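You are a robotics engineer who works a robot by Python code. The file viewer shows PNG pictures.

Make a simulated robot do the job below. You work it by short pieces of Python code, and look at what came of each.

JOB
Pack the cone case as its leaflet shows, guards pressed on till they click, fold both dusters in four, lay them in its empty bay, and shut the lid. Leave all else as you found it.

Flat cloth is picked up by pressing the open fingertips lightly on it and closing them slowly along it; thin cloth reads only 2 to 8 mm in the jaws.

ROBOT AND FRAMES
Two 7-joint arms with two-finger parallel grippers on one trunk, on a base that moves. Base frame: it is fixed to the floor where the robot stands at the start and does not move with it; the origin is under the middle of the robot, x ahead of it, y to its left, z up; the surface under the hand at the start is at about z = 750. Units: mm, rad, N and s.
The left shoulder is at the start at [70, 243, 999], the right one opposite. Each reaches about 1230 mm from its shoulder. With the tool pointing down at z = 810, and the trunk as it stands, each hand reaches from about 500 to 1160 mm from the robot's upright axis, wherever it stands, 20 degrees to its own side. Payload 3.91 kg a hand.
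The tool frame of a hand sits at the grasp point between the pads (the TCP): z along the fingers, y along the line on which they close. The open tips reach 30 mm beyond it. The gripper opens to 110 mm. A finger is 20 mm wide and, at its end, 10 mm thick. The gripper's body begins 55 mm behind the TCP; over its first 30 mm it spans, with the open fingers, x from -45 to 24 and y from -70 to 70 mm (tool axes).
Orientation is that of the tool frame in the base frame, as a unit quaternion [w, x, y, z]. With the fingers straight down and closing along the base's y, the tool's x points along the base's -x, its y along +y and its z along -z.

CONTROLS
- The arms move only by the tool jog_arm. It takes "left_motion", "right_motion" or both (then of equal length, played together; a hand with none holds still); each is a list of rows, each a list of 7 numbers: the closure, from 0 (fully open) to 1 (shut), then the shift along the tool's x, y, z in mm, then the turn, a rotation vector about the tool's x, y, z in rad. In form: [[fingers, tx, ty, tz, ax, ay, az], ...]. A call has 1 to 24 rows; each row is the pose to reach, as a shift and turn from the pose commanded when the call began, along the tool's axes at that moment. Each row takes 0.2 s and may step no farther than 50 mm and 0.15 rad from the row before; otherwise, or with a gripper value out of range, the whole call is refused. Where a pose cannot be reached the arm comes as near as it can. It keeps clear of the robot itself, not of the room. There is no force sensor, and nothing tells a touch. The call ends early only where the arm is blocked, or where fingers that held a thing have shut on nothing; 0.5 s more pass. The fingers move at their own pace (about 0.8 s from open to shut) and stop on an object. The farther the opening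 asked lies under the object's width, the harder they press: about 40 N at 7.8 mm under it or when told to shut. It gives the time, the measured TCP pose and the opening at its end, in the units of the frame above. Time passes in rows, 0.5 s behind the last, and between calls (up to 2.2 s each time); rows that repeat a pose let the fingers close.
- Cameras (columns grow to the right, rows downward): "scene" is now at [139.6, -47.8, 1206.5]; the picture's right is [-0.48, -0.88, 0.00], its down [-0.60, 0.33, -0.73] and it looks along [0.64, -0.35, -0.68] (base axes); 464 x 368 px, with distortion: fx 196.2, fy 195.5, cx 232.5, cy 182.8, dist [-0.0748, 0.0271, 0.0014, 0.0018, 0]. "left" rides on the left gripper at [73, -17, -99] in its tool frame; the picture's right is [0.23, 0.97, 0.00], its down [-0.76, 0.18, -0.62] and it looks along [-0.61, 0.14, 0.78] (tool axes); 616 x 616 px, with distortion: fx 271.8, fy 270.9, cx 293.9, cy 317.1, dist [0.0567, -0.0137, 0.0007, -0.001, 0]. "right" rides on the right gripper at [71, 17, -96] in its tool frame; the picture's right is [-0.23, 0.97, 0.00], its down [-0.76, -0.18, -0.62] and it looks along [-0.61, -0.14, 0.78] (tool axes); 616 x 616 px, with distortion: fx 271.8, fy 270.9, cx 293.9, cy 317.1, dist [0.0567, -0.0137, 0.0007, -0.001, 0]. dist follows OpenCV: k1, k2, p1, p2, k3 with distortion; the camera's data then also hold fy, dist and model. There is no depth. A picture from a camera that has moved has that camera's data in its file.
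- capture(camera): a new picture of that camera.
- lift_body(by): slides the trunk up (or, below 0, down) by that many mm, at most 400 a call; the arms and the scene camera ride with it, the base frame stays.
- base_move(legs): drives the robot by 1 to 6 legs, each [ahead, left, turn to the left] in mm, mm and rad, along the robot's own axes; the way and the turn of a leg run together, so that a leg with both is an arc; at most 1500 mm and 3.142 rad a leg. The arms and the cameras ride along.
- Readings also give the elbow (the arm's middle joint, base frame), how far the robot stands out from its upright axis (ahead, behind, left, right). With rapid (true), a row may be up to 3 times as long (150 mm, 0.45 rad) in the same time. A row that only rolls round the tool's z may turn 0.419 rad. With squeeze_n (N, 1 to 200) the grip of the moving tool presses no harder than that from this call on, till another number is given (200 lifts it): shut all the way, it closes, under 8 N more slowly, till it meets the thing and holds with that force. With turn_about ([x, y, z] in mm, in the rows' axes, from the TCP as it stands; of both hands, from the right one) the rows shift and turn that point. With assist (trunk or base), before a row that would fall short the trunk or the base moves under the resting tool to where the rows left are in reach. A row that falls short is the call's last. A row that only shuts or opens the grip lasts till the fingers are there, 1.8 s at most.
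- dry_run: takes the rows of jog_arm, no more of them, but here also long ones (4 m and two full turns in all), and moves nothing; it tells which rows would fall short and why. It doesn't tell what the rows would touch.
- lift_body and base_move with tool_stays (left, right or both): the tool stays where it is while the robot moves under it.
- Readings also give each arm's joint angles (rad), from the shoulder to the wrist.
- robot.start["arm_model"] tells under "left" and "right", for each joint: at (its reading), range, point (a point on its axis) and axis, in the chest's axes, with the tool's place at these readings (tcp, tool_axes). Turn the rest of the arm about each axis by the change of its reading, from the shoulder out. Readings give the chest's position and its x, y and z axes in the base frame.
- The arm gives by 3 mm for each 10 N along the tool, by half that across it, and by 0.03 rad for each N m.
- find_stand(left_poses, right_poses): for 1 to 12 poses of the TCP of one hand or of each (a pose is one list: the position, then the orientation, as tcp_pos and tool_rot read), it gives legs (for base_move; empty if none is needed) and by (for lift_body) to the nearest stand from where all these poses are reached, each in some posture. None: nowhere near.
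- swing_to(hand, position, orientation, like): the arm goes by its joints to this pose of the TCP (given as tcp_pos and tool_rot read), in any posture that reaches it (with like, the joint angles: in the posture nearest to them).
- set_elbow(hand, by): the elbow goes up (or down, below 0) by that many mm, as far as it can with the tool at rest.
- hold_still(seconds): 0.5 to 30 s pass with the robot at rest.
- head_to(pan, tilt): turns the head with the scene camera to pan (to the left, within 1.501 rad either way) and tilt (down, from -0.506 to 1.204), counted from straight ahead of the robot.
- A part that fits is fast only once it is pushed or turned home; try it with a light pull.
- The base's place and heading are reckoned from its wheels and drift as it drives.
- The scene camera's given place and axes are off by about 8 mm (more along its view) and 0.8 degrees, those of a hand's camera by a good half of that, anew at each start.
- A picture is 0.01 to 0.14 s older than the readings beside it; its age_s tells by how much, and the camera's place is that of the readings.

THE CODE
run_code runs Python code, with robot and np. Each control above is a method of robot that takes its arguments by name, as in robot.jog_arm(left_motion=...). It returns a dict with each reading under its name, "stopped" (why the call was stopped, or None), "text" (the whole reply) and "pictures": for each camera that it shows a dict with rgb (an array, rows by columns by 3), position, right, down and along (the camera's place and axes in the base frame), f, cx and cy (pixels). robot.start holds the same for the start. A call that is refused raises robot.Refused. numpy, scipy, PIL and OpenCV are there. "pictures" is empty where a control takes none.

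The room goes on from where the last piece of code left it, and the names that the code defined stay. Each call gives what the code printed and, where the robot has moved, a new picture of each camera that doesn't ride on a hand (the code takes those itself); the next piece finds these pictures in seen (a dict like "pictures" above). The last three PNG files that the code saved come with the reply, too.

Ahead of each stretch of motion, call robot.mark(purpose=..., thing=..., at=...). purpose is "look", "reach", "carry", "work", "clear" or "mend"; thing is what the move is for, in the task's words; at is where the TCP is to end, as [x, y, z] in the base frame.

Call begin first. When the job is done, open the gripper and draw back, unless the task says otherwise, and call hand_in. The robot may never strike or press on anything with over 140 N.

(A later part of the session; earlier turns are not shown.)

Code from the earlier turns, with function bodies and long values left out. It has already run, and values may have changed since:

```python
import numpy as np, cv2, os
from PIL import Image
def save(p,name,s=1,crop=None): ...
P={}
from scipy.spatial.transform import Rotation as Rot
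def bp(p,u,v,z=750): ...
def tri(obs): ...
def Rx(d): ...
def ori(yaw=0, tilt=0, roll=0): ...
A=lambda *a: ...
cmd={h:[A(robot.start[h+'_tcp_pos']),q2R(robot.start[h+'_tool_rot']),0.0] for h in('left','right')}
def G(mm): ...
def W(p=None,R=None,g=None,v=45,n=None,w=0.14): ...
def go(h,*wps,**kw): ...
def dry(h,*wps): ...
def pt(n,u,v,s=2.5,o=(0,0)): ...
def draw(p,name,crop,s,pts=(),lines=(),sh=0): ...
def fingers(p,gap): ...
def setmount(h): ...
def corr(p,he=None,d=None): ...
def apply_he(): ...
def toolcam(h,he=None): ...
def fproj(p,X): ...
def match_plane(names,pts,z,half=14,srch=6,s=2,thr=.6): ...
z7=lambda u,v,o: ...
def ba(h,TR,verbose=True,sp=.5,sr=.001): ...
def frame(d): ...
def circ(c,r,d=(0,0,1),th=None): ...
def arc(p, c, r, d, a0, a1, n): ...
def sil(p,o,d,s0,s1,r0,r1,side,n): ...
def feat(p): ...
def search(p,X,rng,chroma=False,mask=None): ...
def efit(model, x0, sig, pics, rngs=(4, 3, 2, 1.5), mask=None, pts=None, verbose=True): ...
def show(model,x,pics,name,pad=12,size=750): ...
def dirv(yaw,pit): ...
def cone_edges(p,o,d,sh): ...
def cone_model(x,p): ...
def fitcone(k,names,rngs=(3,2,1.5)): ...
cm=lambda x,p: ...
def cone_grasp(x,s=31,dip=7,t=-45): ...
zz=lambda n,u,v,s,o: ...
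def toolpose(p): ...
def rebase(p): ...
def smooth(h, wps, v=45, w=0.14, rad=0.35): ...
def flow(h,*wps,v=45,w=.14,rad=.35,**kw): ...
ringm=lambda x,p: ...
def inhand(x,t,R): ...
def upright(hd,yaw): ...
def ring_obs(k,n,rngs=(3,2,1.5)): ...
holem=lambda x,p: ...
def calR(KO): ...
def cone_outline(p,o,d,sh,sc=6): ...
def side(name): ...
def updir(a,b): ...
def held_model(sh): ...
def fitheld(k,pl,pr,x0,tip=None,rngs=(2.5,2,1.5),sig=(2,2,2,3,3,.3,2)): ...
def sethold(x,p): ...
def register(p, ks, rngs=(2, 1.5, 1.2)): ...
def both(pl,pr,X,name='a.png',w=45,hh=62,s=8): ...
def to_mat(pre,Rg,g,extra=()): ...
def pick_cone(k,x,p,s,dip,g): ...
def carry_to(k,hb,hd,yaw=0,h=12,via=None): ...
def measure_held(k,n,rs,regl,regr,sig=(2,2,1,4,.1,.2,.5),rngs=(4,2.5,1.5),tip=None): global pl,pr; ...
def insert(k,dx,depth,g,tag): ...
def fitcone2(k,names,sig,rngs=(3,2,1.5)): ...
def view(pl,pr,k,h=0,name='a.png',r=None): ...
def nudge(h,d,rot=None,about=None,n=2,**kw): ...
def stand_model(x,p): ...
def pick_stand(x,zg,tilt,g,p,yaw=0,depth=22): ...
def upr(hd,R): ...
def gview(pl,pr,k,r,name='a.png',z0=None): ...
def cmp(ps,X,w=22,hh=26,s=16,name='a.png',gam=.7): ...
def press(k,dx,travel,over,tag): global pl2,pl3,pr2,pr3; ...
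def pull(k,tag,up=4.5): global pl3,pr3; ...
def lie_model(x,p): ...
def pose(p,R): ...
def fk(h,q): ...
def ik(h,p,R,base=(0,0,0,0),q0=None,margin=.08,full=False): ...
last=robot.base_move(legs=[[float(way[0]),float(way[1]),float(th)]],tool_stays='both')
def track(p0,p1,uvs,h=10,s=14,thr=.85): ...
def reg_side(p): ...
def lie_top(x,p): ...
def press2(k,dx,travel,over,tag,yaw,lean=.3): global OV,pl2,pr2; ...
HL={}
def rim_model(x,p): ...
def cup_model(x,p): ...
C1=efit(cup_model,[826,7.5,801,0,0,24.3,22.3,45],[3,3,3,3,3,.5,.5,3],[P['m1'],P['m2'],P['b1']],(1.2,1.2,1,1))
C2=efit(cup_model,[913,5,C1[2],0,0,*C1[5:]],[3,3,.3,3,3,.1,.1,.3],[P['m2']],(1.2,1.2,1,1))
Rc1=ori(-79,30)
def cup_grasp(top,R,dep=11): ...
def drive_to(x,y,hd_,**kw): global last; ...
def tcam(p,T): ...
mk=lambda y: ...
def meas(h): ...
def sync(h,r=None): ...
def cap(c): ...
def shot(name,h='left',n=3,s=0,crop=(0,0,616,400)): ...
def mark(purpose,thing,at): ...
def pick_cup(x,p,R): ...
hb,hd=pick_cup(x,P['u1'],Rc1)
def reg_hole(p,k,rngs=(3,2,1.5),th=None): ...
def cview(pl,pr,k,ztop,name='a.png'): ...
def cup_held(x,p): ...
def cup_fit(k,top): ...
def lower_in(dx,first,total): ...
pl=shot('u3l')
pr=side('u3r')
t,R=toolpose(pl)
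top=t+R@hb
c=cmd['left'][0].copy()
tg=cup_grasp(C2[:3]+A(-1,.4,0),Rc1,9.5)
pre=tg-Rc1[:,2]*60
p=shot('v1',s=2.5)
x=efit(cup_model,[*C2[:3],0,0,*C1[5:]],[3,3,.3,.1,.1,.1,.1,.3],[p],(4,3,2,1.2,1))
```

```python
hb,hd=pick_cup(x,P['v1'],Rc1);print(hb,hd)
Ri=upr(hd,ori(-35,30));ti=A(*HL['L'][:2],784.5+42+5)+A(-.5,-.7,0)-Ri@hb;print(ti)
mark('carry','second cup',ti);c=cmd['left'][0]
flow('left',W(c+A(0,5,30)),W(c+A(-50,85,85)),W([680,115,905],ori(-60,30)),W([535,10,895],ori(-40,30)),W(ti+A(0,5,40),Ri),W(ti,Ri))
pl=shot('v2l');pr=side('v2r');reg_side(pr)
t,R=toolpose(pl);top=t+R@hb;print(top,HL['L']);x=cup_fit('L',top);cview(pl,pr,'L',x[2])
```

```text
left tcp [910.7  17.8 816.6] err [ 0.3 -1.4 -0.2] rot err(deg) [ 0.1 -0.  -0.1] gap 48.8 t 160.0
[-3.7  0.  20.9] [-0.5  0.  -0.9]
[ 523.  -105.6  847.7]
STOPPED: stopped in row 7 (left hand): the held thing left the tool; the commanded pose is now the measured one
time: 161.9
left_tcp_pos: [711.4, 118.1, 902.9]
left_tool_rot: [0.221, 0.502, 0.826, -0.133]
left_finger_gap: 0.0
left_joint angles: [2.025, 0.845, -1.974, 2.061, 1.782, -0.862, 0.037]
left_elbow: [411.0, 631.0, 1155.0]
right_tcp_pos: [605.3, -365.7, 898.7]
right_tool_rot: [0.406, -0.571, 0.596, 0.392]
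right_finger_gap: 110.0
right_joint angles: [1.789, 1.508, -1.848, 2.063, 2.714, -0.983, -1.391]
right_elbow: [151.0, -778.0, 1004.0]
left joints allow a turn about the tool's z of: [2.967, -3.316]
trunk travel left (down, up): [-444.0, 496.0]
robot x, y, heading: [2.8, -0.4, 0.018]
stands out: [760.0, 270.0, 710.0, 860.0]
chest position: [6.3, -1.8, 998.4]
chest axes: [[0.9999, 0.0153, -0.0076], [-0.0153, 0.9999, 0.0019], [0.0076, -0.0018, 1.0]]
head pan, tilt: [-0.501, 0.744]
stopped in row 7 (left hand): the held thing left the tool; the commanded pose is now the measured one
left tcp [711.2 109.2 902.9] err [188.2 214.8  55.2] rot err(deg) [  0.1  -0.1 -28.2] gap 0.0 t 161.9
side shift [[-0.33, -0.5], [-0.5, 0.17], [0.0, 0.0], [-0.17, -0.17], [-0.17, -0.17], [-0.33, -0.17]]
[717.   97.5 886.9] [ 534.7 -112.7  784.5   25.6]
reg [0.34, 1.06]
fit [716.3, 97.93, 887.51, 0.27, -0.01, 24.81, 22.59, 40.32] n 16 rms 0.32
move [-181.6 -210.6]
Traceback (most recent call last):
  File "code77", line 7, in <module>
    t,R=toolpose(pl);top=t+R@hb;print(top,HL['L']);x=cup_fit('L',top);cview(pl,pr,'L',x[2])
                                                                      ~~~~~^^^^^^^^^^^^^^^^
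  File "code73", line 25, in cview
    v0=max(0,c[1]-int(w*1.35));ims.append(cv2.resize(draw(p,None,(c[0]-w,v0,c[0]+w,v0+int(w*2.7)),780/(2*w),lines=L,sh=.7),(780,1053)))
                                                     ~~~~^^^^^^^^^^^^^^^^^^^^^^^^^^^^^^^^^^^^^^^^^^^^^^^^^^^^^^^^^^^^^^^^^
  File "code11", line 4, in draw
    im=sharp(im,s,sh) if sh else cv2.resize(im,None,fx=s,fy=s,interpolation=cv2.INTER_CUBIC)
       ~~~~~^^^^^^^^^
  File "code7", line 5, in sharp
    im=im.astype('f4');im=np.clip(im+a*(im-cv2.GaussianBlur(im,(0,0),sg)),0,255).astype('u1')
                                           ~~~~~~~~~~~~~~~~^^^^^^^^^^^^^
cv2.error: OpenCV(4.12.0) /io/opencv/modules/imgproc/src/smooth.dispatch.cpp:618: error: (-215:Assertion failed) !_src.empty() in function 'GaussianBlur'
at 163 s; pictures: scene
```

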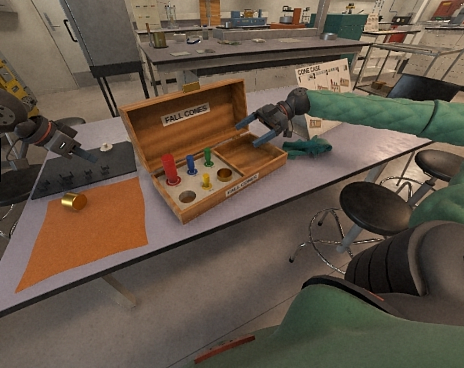

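```python
s=cap('scene');save(s,'a.png',7,(0,110,180,300))
p=shot('w0',s=2.5)
print(bp(s,74,202,775));print(last['time'])
```

```text
[695.8 196.2 775. ]
161.9
at 163 s; pictures: a.png, w0.png
```

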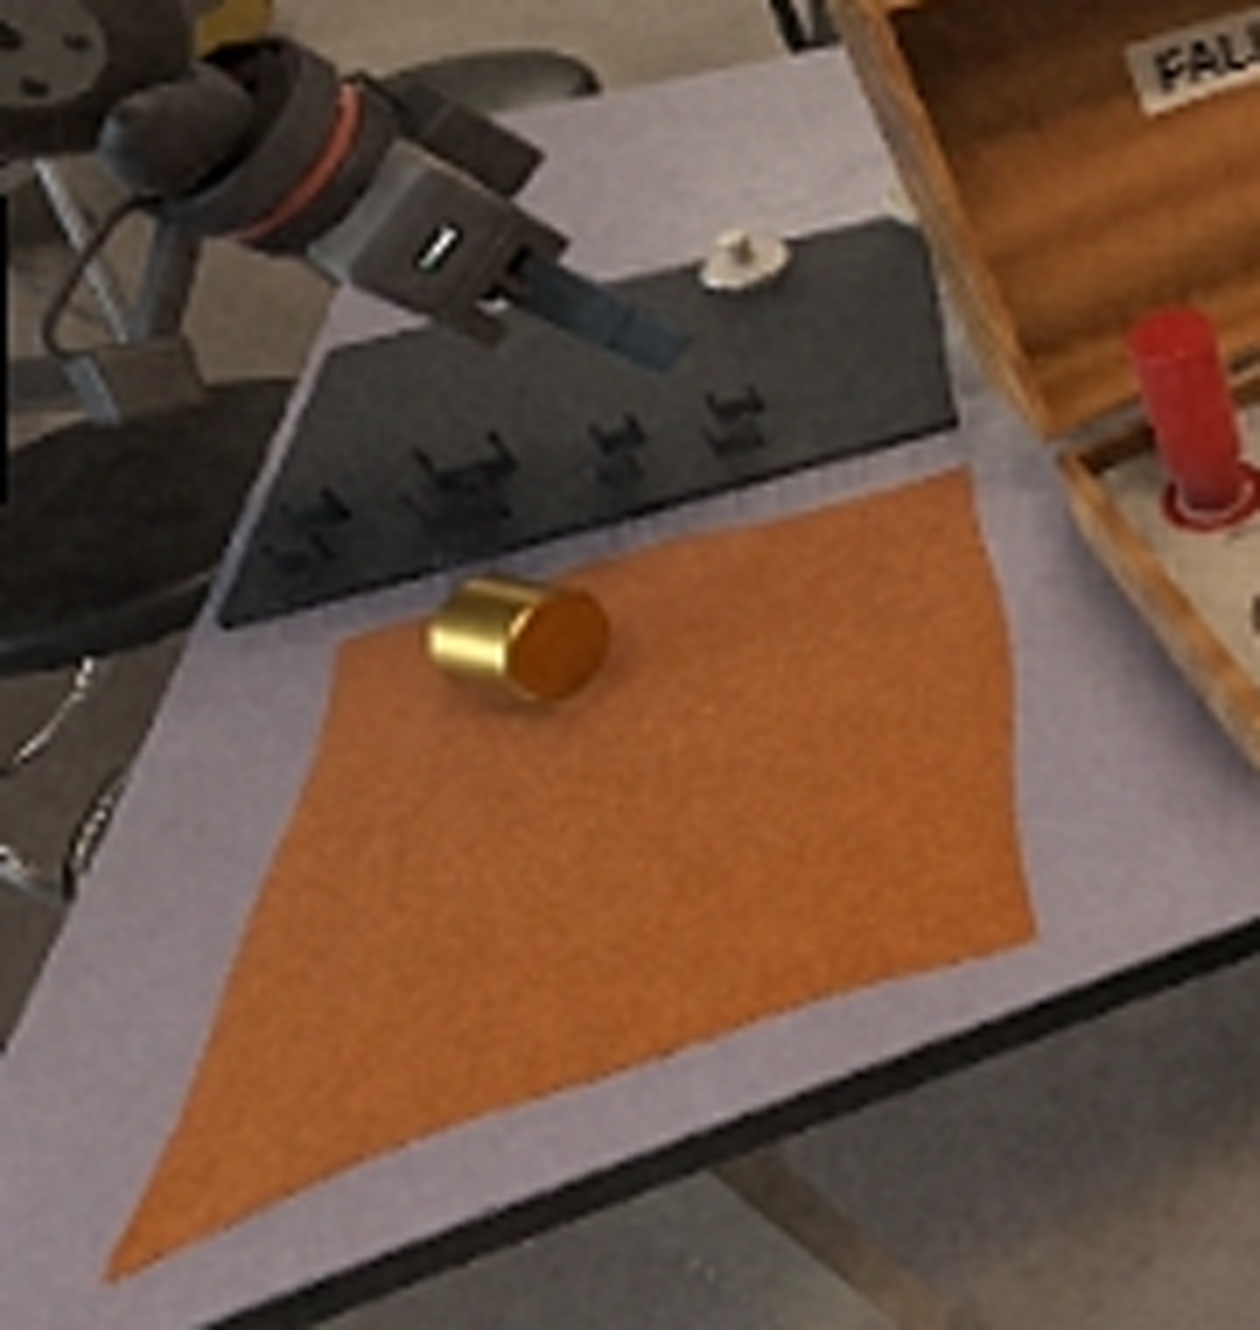

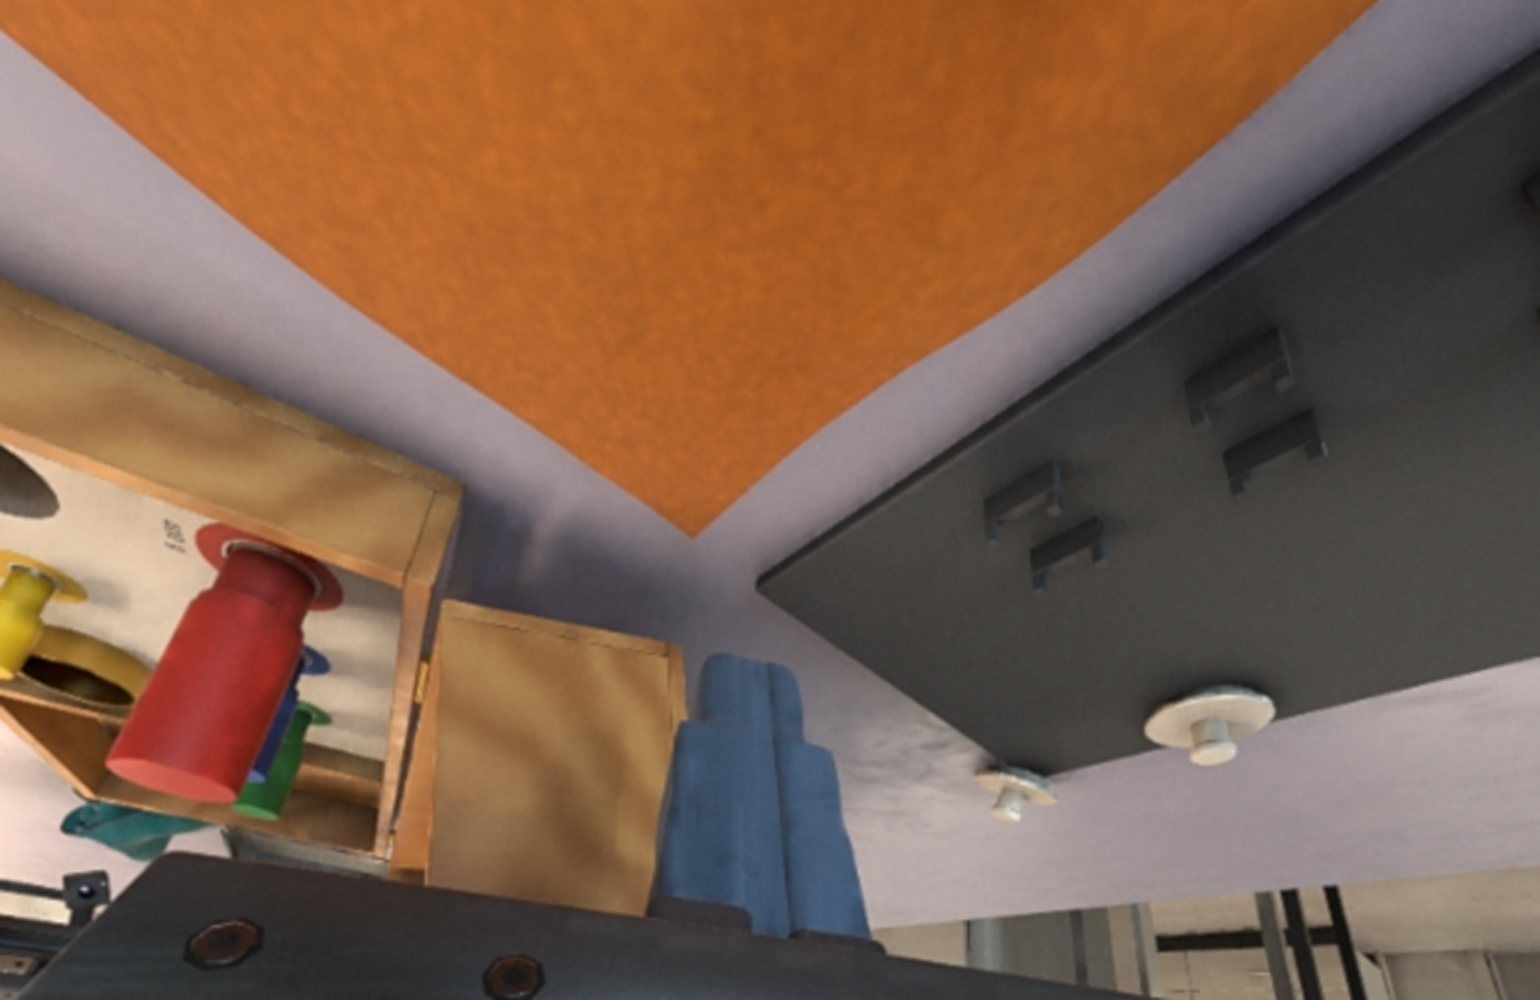

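```python
sync('left')
x0=A(680,183,775,60,0);tg,Rg,gp=cone_grasp(x0,34,14,-45);pre=tg+A(0,0,75)
wp=[W([715,200,915],ori(0,0)@Rx(0),G(85)),W(pre,Rg)]
Rm=Rot.from_matrix([cmd['left'][1],Rg]).mean().as_matrix();wp[0]['R']=Rm
dry('left',*wp,W(tg),W(tg+A(0,0,80)),W([600,100,900],ori(10,0)),W([520,-100,870],ori(-35,45)),W([520,-100,810],ori(-35,45)))
mark('mend','second cup',tg)
flow('left',*wp)
p=shot('w1',s=2.5)
```

```text
every row is in reach
left tcp [703.4 224.9 864.4] err [-0.7  0.2  0.1] rot err(deg) [ 0.1 -0.3 -0.2] gap 85.0 t 168.2
at 168 s; pictures: scene, w1.png
```

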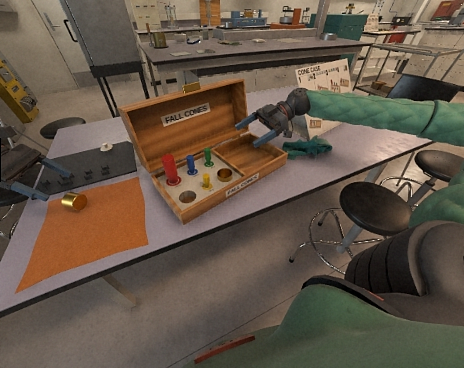

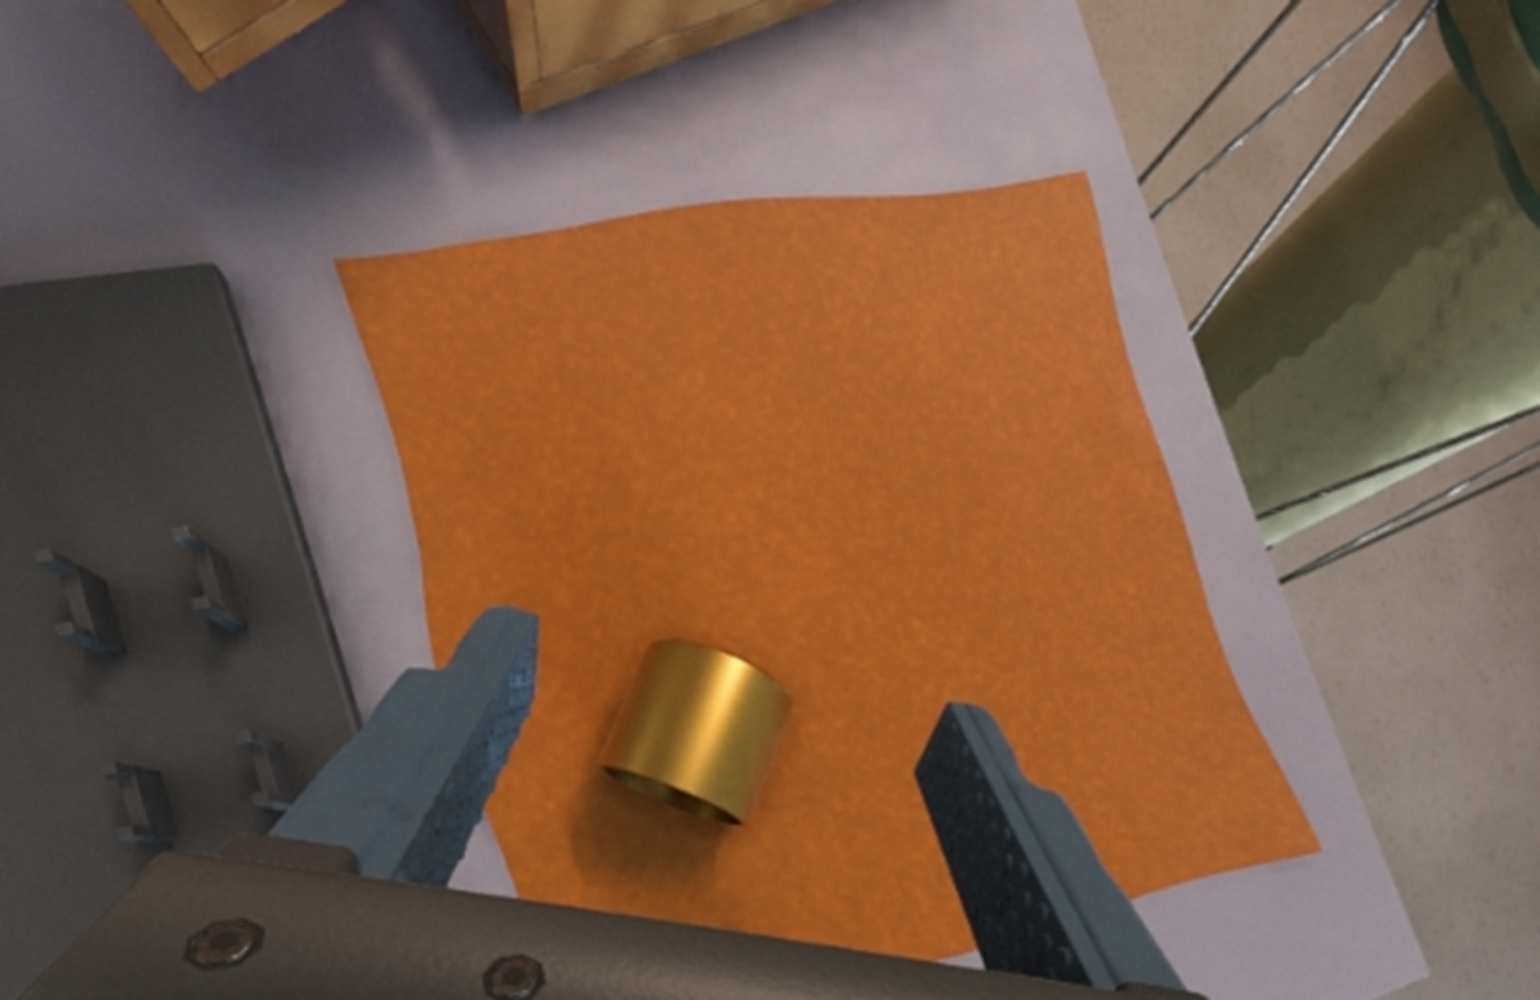

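```python
p=P['w1']
def cup_lie(x,p):
    o=A(x[:3]);d=dirv(x[3],x[4]);L=x[5];r=x[6]
    return [(sil(p,o,d,2,L-2,r,r,sd,10),False) for sd in(1,-1)]+[(arc(p,o+d*L,r,d,-70,70,16),False),(arc(p,o+d*L,r,d,115,245,12),False),(arc(p,o,r,d,-60,60,16),False)]
m=bp(*pt('w1',674,793),775.5);print(m)
x=efit(cup_lie,[*(m-42*dirv(48,0)),48,0,41,24.8],[5,5,.5,10,.1,1.5,.1],[p],(5,3,2,1.5));show(cup_lie,x,[p],'a.png')
OC={k:bp(*pt('w1',*v),750) for k,v in dict(FR=(335,259),NR=(1086,171),NL=(1321,850)).items()};print(OC)
print('table edge',bp(*pt('w1',1075,0),749.5),bp(*pt('w1',1430,974),749.5))
```

```text
[707.4 215.3 775.5]
fit [681.05, 186.17, 775.28, 47.8, -0.04, 40.65, 24.73] n 66 rms 0.86
{'FR': array([747.8,   6.1, 750. ]), 'NR': array([457.2,  30.5, 750. ]), 'NL': array([475.9, 319.5, 750. ])}
table edge [431.3 -42.  749.5] [453.4 378.9 749.5]
at 168 s; pictures: a.png
```

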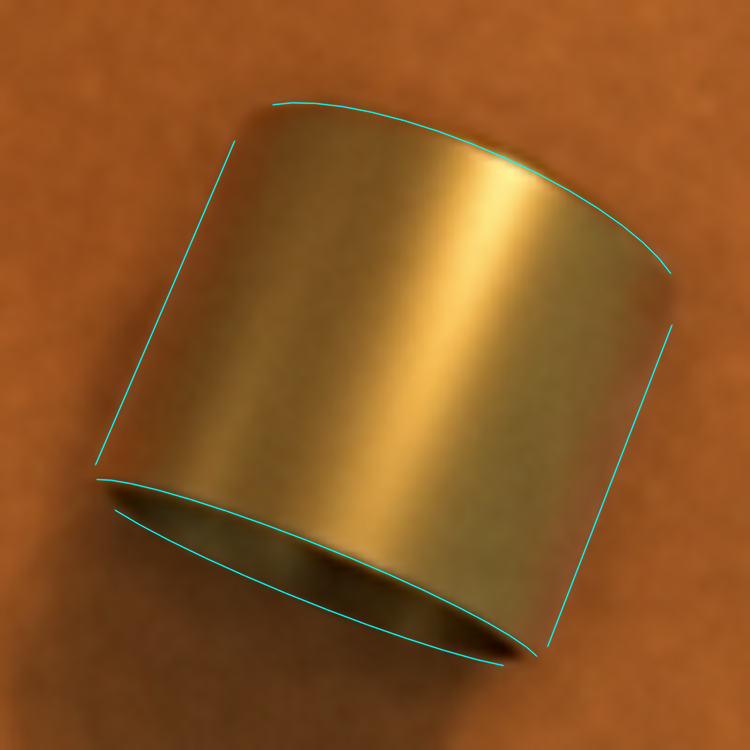

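```python
rebase(P['w1']);tg,Rg,gp=cone_grasp(x,32,14,-45)
flow('left',W(tg+A(0,0,35),Rg,G(76)),W(tg,Rg,G(70)),v=25)
go('left',W(g=1.0,n=1),W(n=1))
t,R=meas('left');hb0,hd=inhand(x,t,R);hb=hb0+hd*40.6;hb[1]=0;print(hb,hd)
pa=shot('w2')
go('left',W(cmd['left'][0]+A(-5,-5,70),n=4))
pb=shot('w3')
Image.fromarray(np.hstack([draw(q,None,(210,190,400,370),4) for q in(pa,pb)])).save('a.png')
```

```text
left tcp [710.9 220.5 788.6] err [-1.2  0.2 -0.9] rot err(deg) [-0.1  0.2  0.2] gap 70.0 t 169.4
left tcp [711.2 220.5 788.7] err [-0.9  0.2 -0.8] rot err(deg) [-0.3 -0.   0.1] gap 47.9 t 170.6
[-6.   0.  13.1] [-0.7 -0.  -0.7]
left tcp [705.9 215.5 859. ] err [-1.1  0.1 -0.5] rot err(deg) [-0.1  0.1  0.2] gap 47.9 t 171.9
at 172 s; pictures: scene, a.png
```

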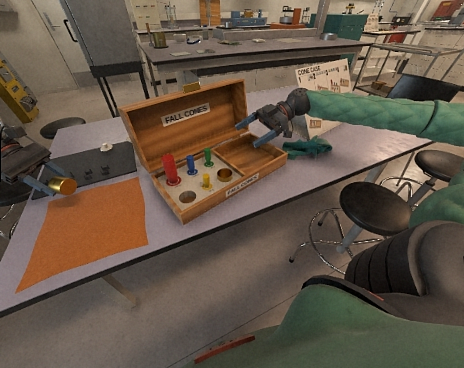

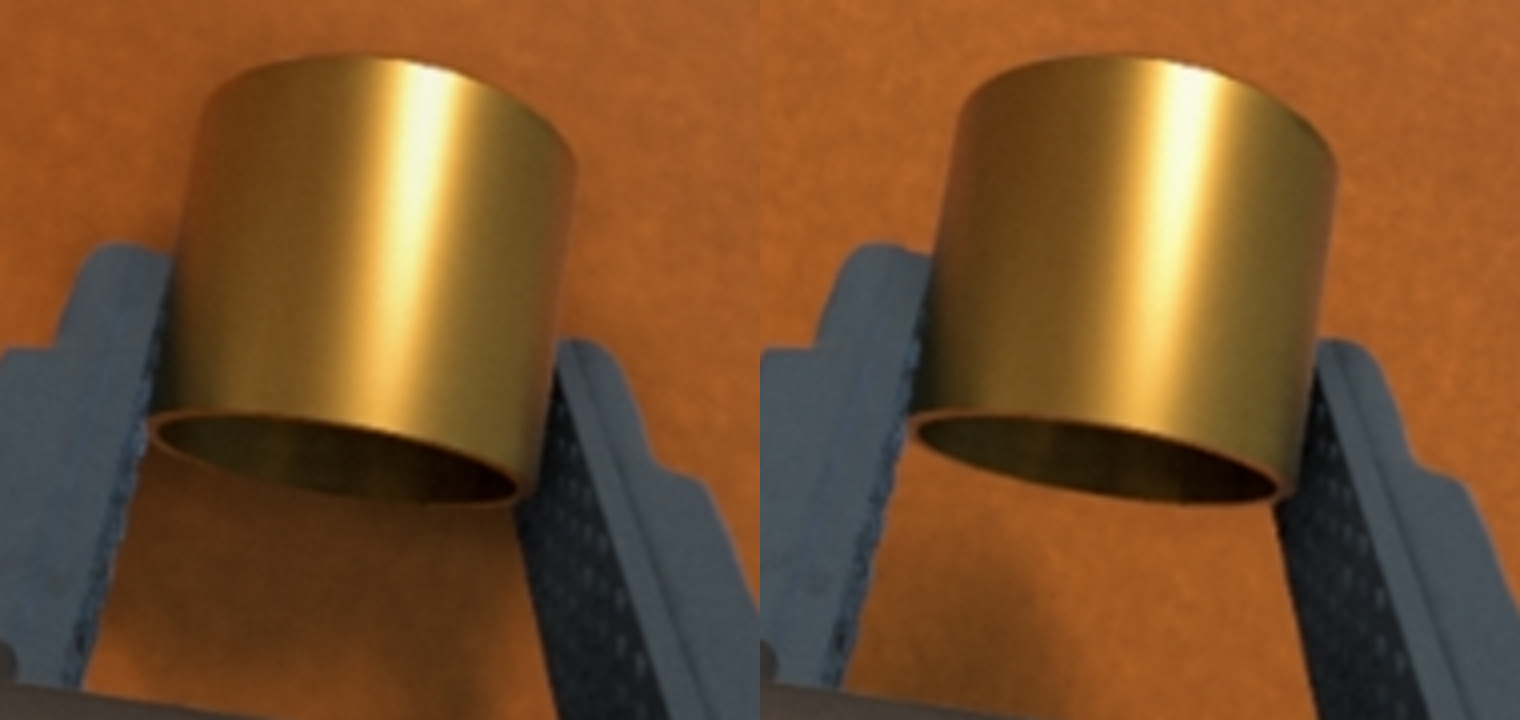

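```python
Ri=upr(hd,ori(-35,45));ti=A(*HL['L'][:2],784.5+41+6)+A(-.5,-.7,0)-Ri@hb;print(ti)
mark('mend','second cup',ti)
flow('left',W([610,100,895],ori(8,-5)),W([530,-20,895],ori(-25,32)),W(ti+A(0,5,35),Ri),W(ti,Ri),v=35,w=.12)
pl=shot('w4l');pr=side('w4r');reg_side(pr)
t,R=toolpose(pl);top=t+R@hb;print(top,HL['L']);x=cup_fit('L',top);cview(pl,pr,'L',x[2])
```

```text
[ 523.2 -105.7  836.6]
left tcp [ 523.3 -106.8  837.2] err [ 0.2 -1.1  0.6] rot err(deg) [-0.4  0.1  0.3] gap 47.9 t 176.3
side shift [[0.0, -0.5], [-0.33, 0.33], [0.17, 0.0], [0.0, 0.0], [-0.17, 0.0], [-0.33, 0.0]]
[ 534.4 -114.3  831.9] [ 534.7 -112.7  784.5   25.6]
reg [-1.37, 0.57]
fit [536.21, -115.62, 831.39, -2.52, 0.72, 24.75, 22.59, 41.08] n 169 rms 1.02
move [-1.5  2.9]
at 176 s; pictures: scene, a.png
```

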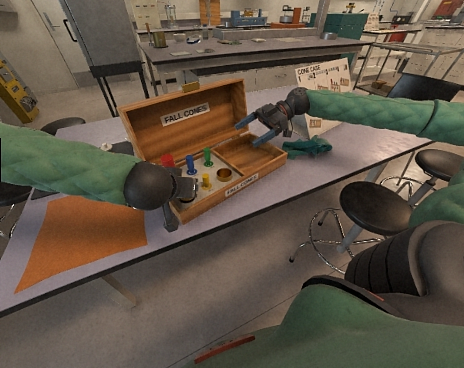

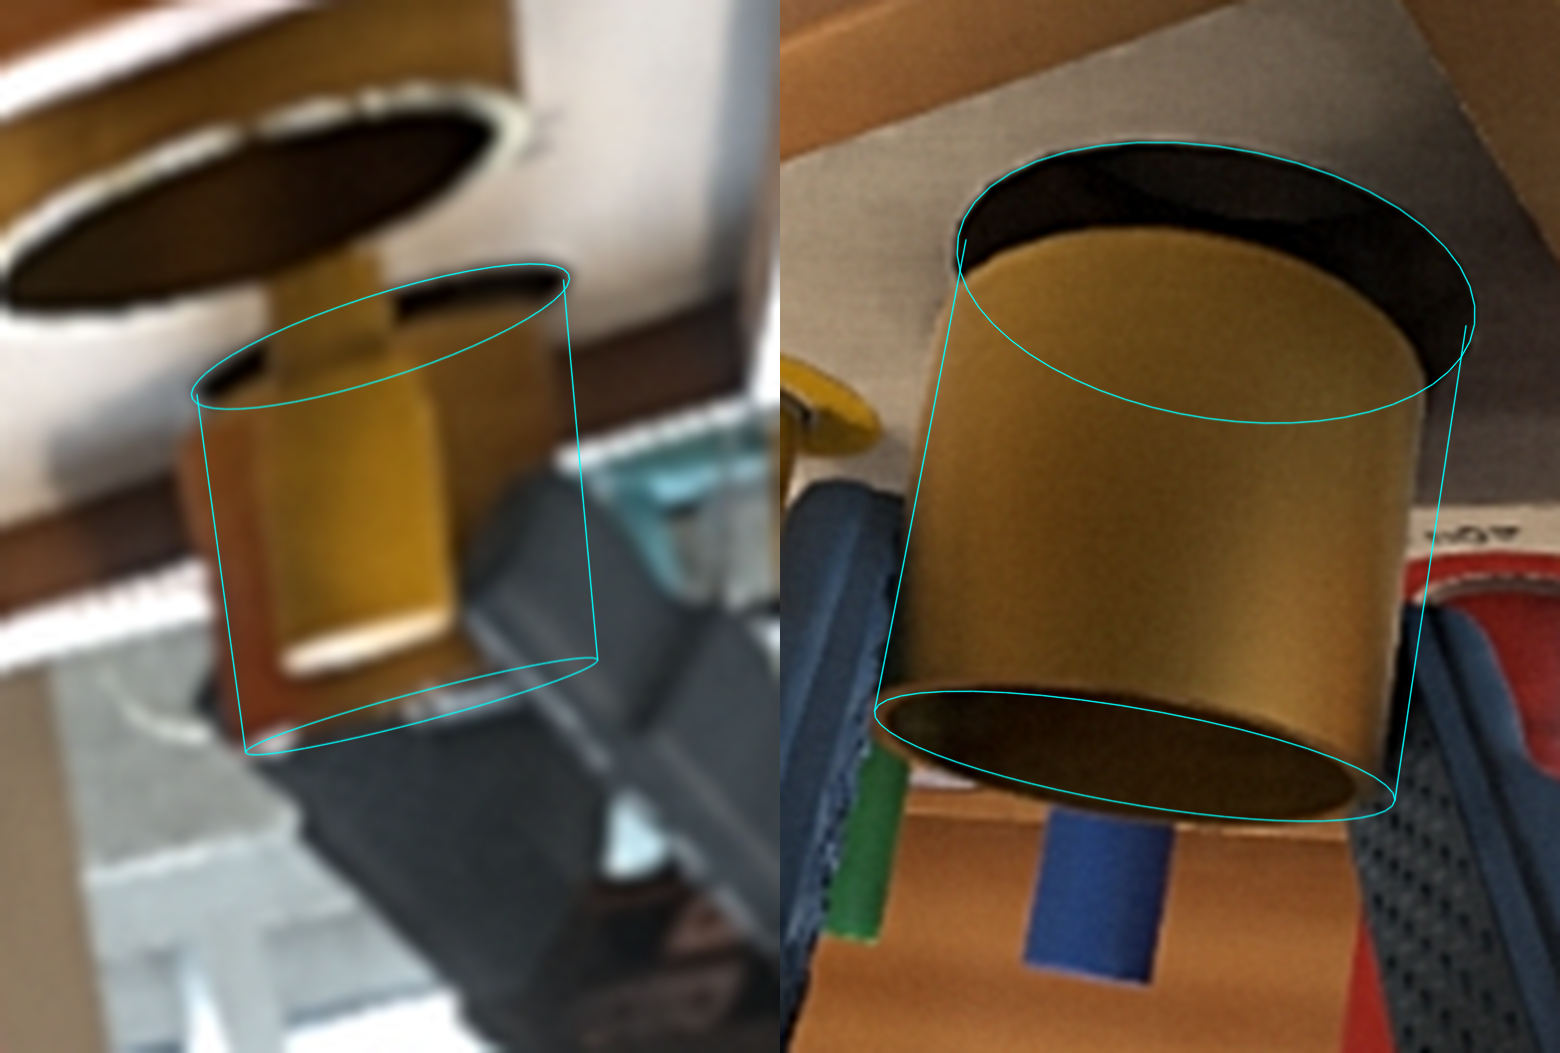

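```python
x=efit(cup_held,[*x[:3],-2.7,1.5,24.8,22.6,40.5],[2,2,1,3,3,.1,.1,.3],[pl,pr],(3,2,1.5,1.2))
d=updir(x[3],x[4]);print('bottom',x[:3]-d*41,HL['L'])
ims=[]
for p,w in((pr,45),(pl,75)):
    c=fproj(p,x[:3]-d*20)[0].astype(int);ims.append(cv2.resize(draw(p,None,(c[0]-w,c[1]-w,c[0]+w,c[1]+w),780/(2*w),lines=[X for X,_ in cup_held(x,p)],sh=.7),(780,780)))
Image.fromarray(np.hstack(ims)).save('a.png')
```

```text
fit [535.88, -114.71, 831.16, -3.31, 2.71, 24.77, 22.71, 40.72] n 181 rms 0.75
bottom [ 538.2 -116.7  790.3] [ 534.7 -112.7  784.5   25.6]
at 176 s; pictures: a.png
```

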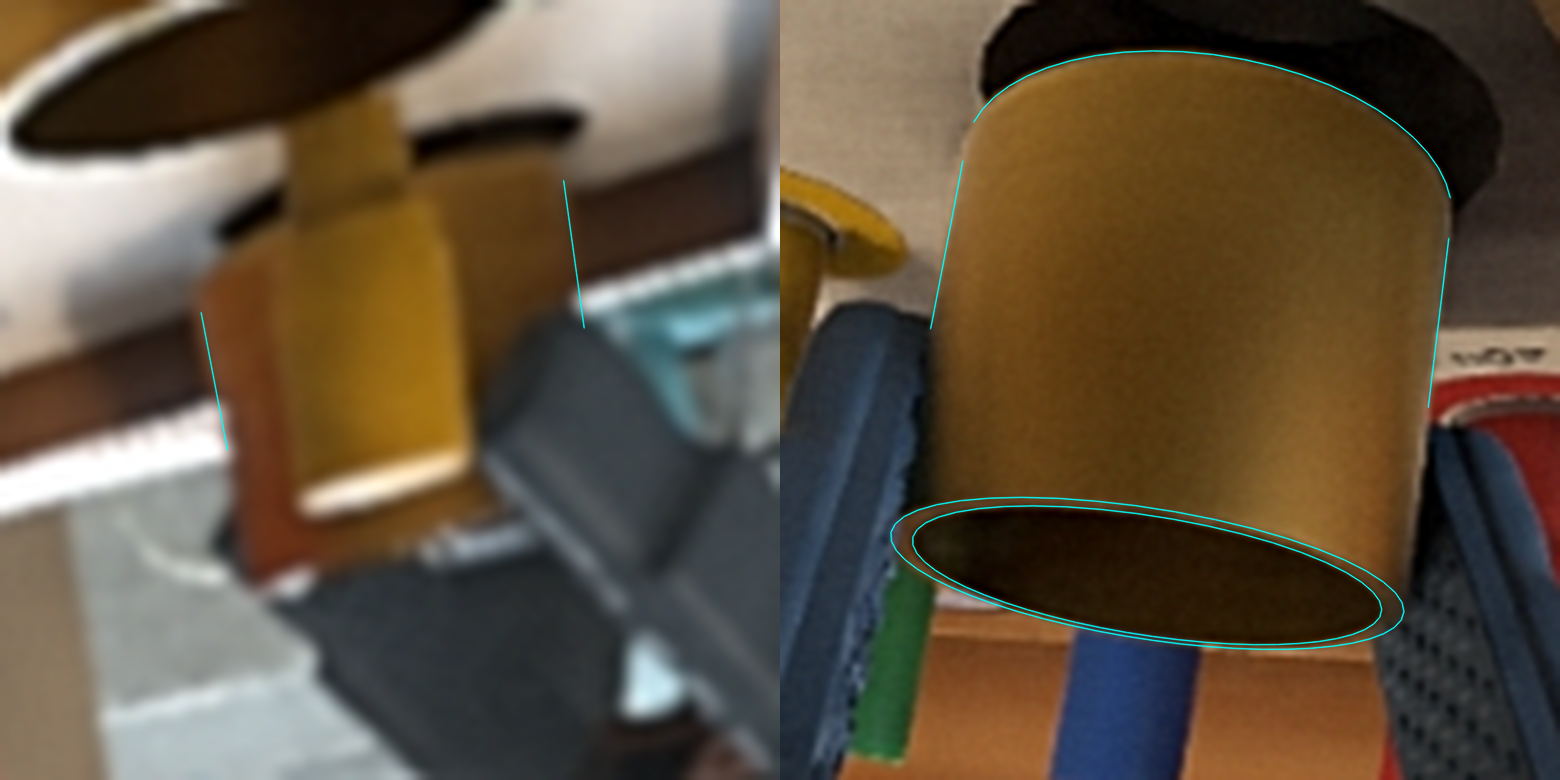

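```python
t,R=toolpose(pl);hb=R.T@(x[:3]-t)
nudge('left',(*(HL['L'][:2]-x[:2]),-3.5),(x[4],-x[3],0),hb,n=3)
pl=shot('w5l');pr=side('w5r');reg_side(pr);reg_hole(pl,'L')
t,R=toolpose(pl);top=t+R@hb
x=efit(cup_held,[*top,0,0,24.8,22.6,40.7],[2,2,1,1.5,1.5,.1,.1,.3],[pl,pr],(3,2,1.5,1.2))
d=updir(x[3],x[4]);print('bottom',x[:3]-d*41,HL['L']);cview(pl,pr,'L',x[2])
```

```text
left tcp [ 522.8 -104.8  834.6] err [ 0.4 -0.8  0.4] rot err(deg) [0.  0.1 0.2] gap 47.9 t 177.2
side shift [[-0.5, -0.67], [-0.5, 0.17], [0.0, -0.17], [-0.17, -0.17], [-0.33, -0.17], [-0.5, -0.17]]
reg [-1.84, 0.35]
fit [535.36, -112.57, 827.75, -0.01, -0.35, 24.87, 22.77, 40.71] n 176 rms 0.75
bottom [ 535.4 -112.3  786.8] [ 534.7 -112.7  784.5   25.6]
at 177 s; pictures: scene, a.png
```

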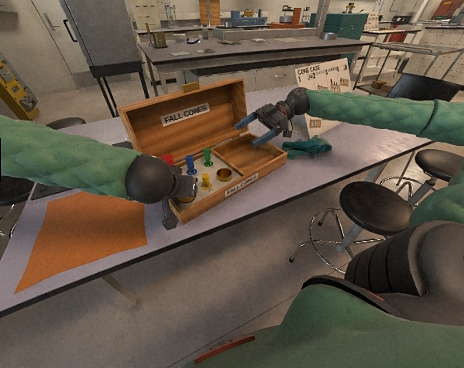

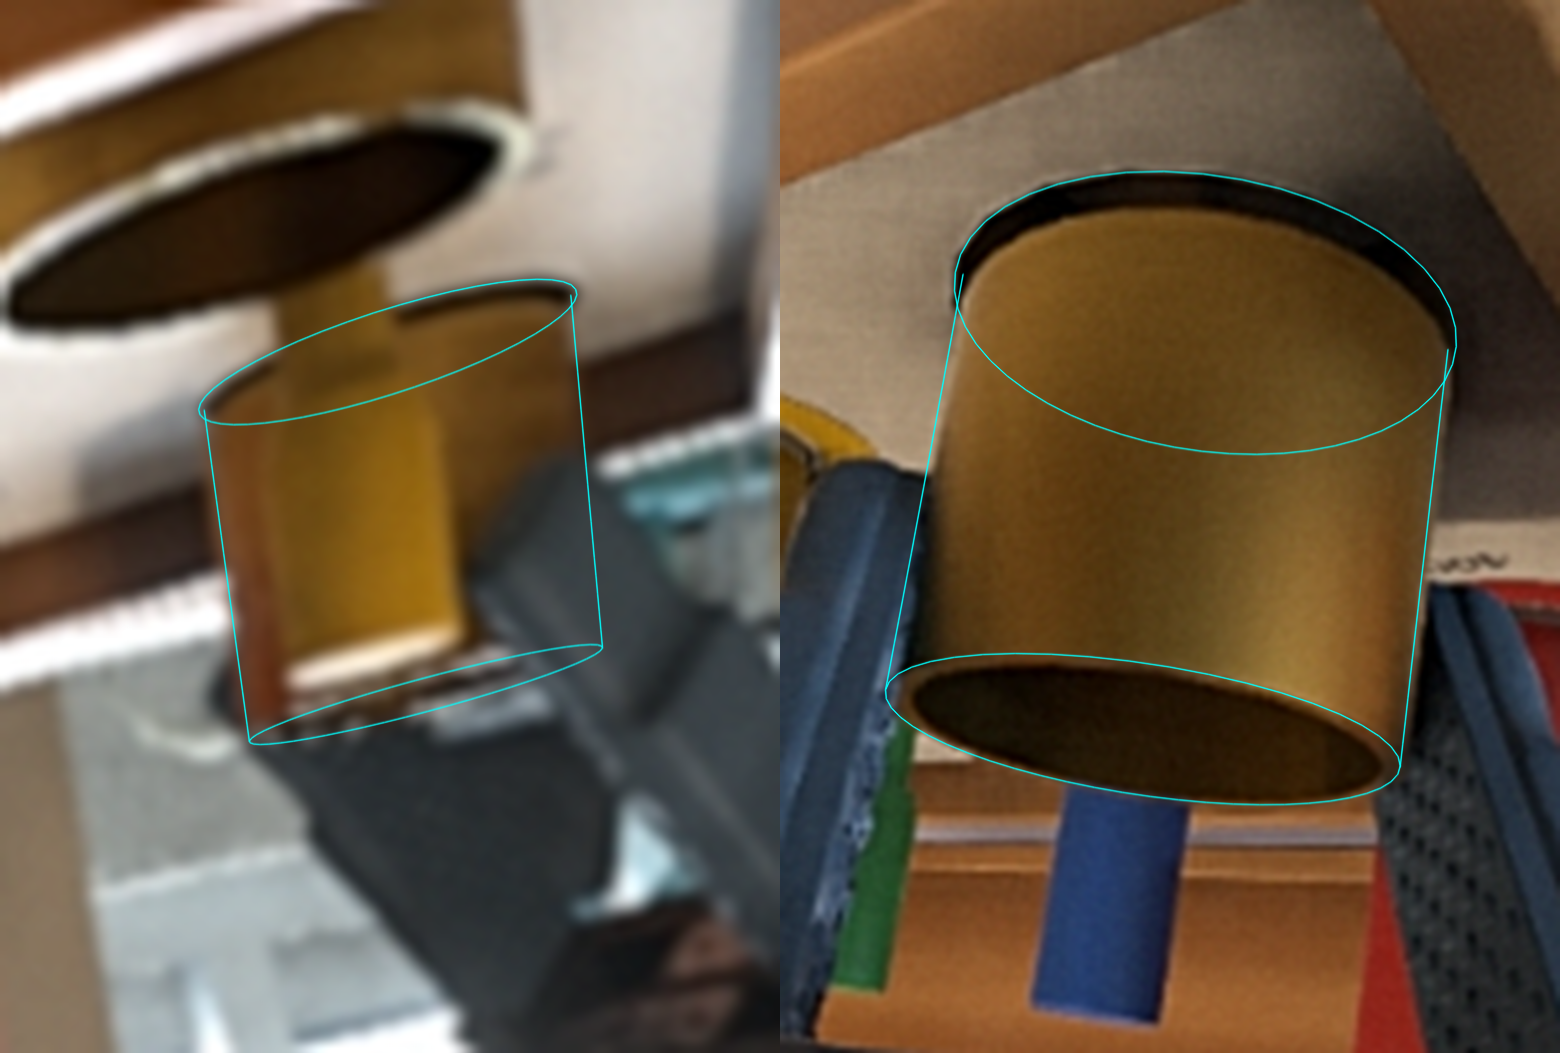

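```python
ok=lower_in((-.7,-.3),7,18.5)
if ok:
    c=cmd['left'][0].copy();mark('clear','second cup',c+A(0,0,35))
    go('left',W(g=G(58),n=2),W(c+A(-5,4,35),n=2))
p=shot('w6',s=2.5);xx=efit(cup_model,[*HL['L'][:2]+A(-.6,-.6),800,0,0,24.8,22.6,15],[3,3,3,1,1,.1,.1,3],[p],(3,2,1.2,1))
```

```text
left tcp [ 522.5 -105.   827.7] err [ 0.8 -0.8  0.5] rot err(deg) [-0.  -0.   0.3] gap 47.9 t 178.1
went 6.899999999999977
left tcp [ 521.7 -105.1  816.3] err [ 0.1 -0.9  0.6] rot err(deg) [-0.1 -0.   0.2] gap 47.9 t 178.8
went 18.300000000000068
left tcp [ 517.5 -101.3  851.4] err [ 0.9 -1.1  0.7] rot err(deg) [0.  0.1 0.2] gap 57.9 t 180.4
fit [533.61, -112.57, 800.57, 0.14, 0.21, 24.76, 22.65, 16.69] n 101 rms 0.42
at 180 s; pictures: scene, w6.png
```

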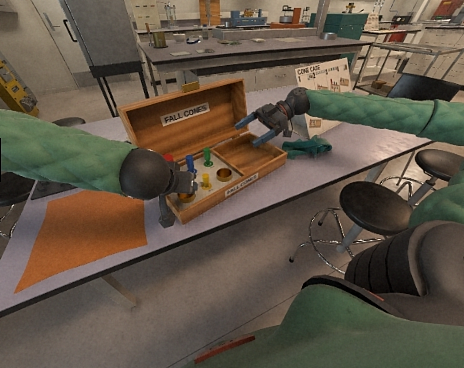

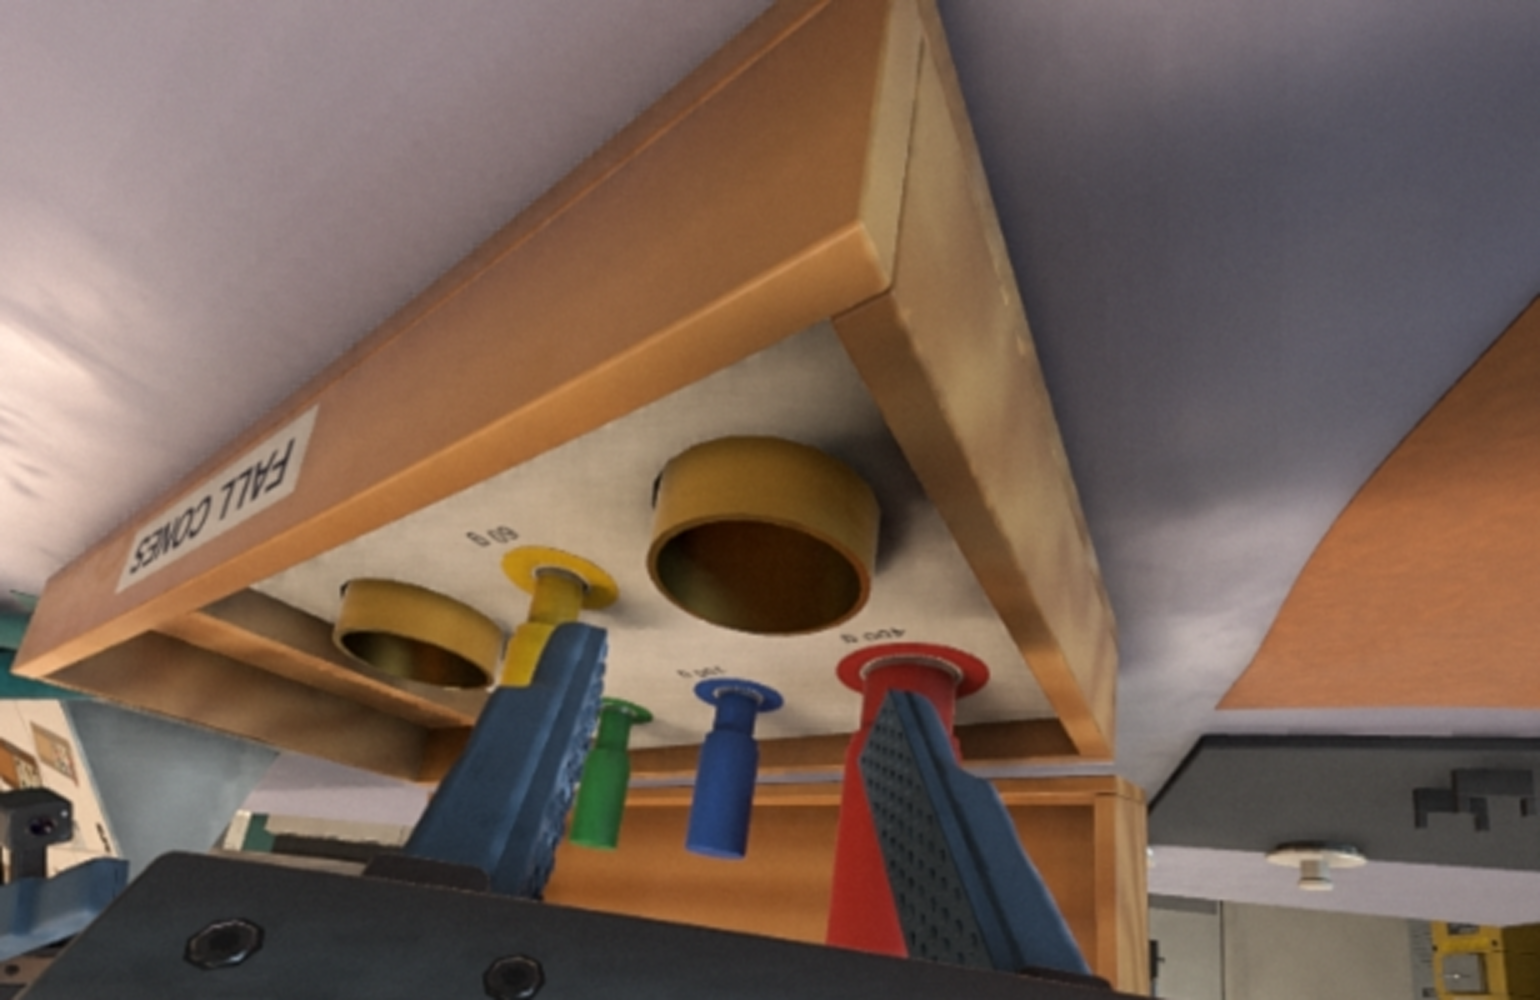

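```python
def lid_model(x,p):
    top=A(x[:3]);d=updir(x[3],x[4]);r,rk,hk=x[5:8]
    return [(arc(p,top,r,d,60,150,12),False),(arc(p,top,r,d,210,300,12),False),(arc(p,top-d*x[8],r,d,-70,70,16),False),(arc(p,top+d*hk,rk,d,90,270,14),False)]
L1=efit(lid_model,[989.6,96.4,767.6,0,0,26.5,9,18,3],[2,2,2,.3,.3,1,1,2,1],[P[n] for n in('m2','h1','v1','w0')],(3,2,1.5))
show(lid_model,L1,[P[n] for n in('h1','v1','i1')],'a.png',size=500)
k,e=tri([pt('h1',48,622),pt('u1',1133,768),pt('w0',1006,811)]);print(k,e)
c,e=tri([pt('h1',101,596),pt('u1',1148,722),pt('v1',974,648)]);print(c,e)
d=(k-c);print(np.degrees(d[:2]/d[2]))
L2=efit(lid_model,[*c,*np.degrees(np.arctan(d[:2]/d[2])),*L1[5:]],[3,3,3,10,10,.1,.1,.1,.1],[P[n] for n in('h1','u1','v1','w0')],(3,2,1.5))
show(lid_model,L2,[P[n] for n in('h1','u1','v1')],'b.png',size=500)
```

```text
fit [990.75, 96.39, 766.37, -0.15, 0.47, 25.0, 8.67, 18.15, 1.59] n 182 rms 0.77
[1013.1  -22.9  777.8] [0.5, 0.7, 1.2]
[1010.   -13.   763.6] [1.0, 0.9, 0.2]
[ 12.8 -39.9]
fit [1012.3, -12.59, 760.55, 13.49, -34.59, 25.0, 8.65, 18.14, 1.61] n 123 rms 1.06
at 180 s; pictures: a.png, b.png
```

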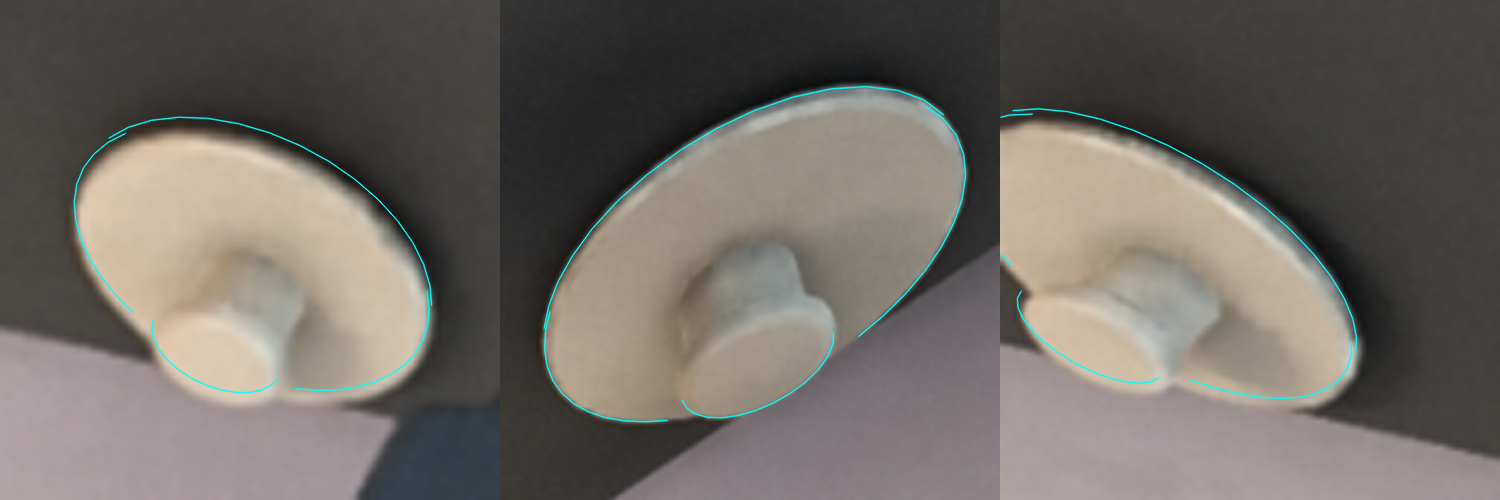

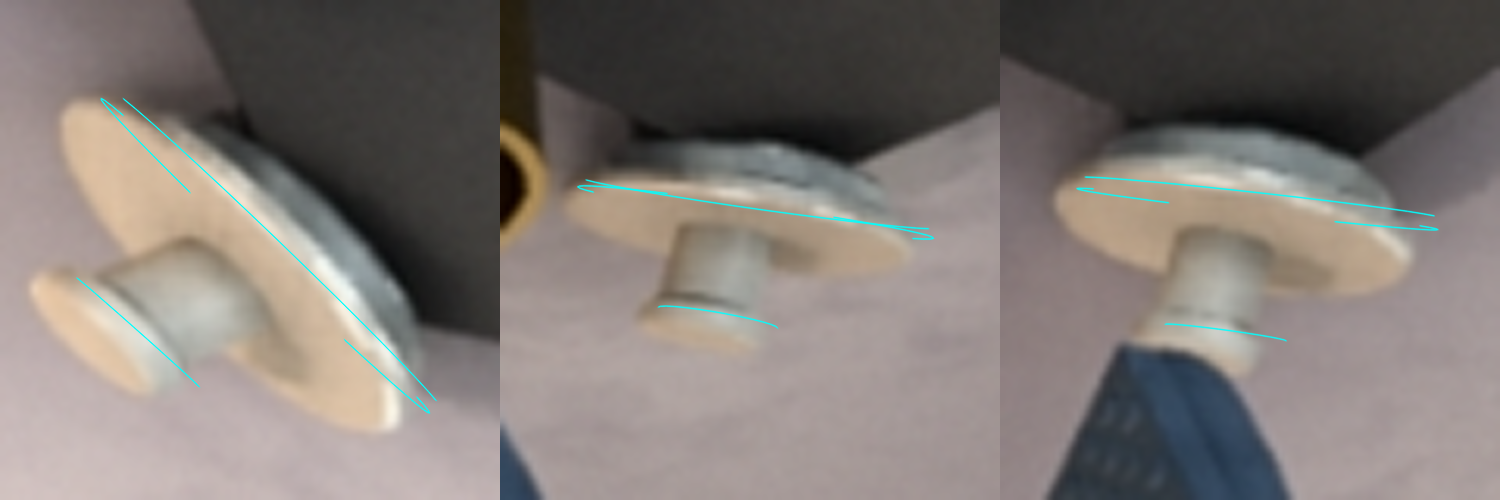

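```python
Rl=ori(-79,0);tg=A(990.7,96.4,767+30);pre=tg+A(0,0,45)
mark('reach','first lid',tg)
flow('left',W([525,-60,900],ori(-40,30)),W([600,70,915],ori(-55,15),G(42)),W([900,120,890],Rl),W(pre,Rl))
p=shot('x1',s=2.5)
def lid_top(x,p):
    top=A(x[:3]);d=updir(x[3],x[4]);r,rk,hk=x[5:8]
    return [(arc(p,top,r,d,70,160,14),False),(arc(p,top,r,d,200,290,14),False),(arc(p,top-d*x[8],r,d,-70,70,16),False),(arc(p,top+d*hk,rk,d,80,280,16),False)]
L1=efit(lid_top,[990.7,96.4,766.5,0,0,25,8.7,18,2],[2,2,2,.1,.1,1,1,2,1],[P[n] for n in('v1','x1')],(3,2,1.5))
show(lid_top,L1,[P['v1'],p],'a.png',size=600)
```

```text
left tcp [990.8  98.1 841.5] err [ 0.1  1.7 -0.5] rot err(deg) [-0.4  0.5  0.3] gap 41.9 t 183.9
fit [991.54, 96.06, 765.46, 0.02, 0.09, 25.15, 8.89, 17.94, 2.04] n 111 rms 0.92
at 184 s; pictures: scene, x1.png, a.png
```

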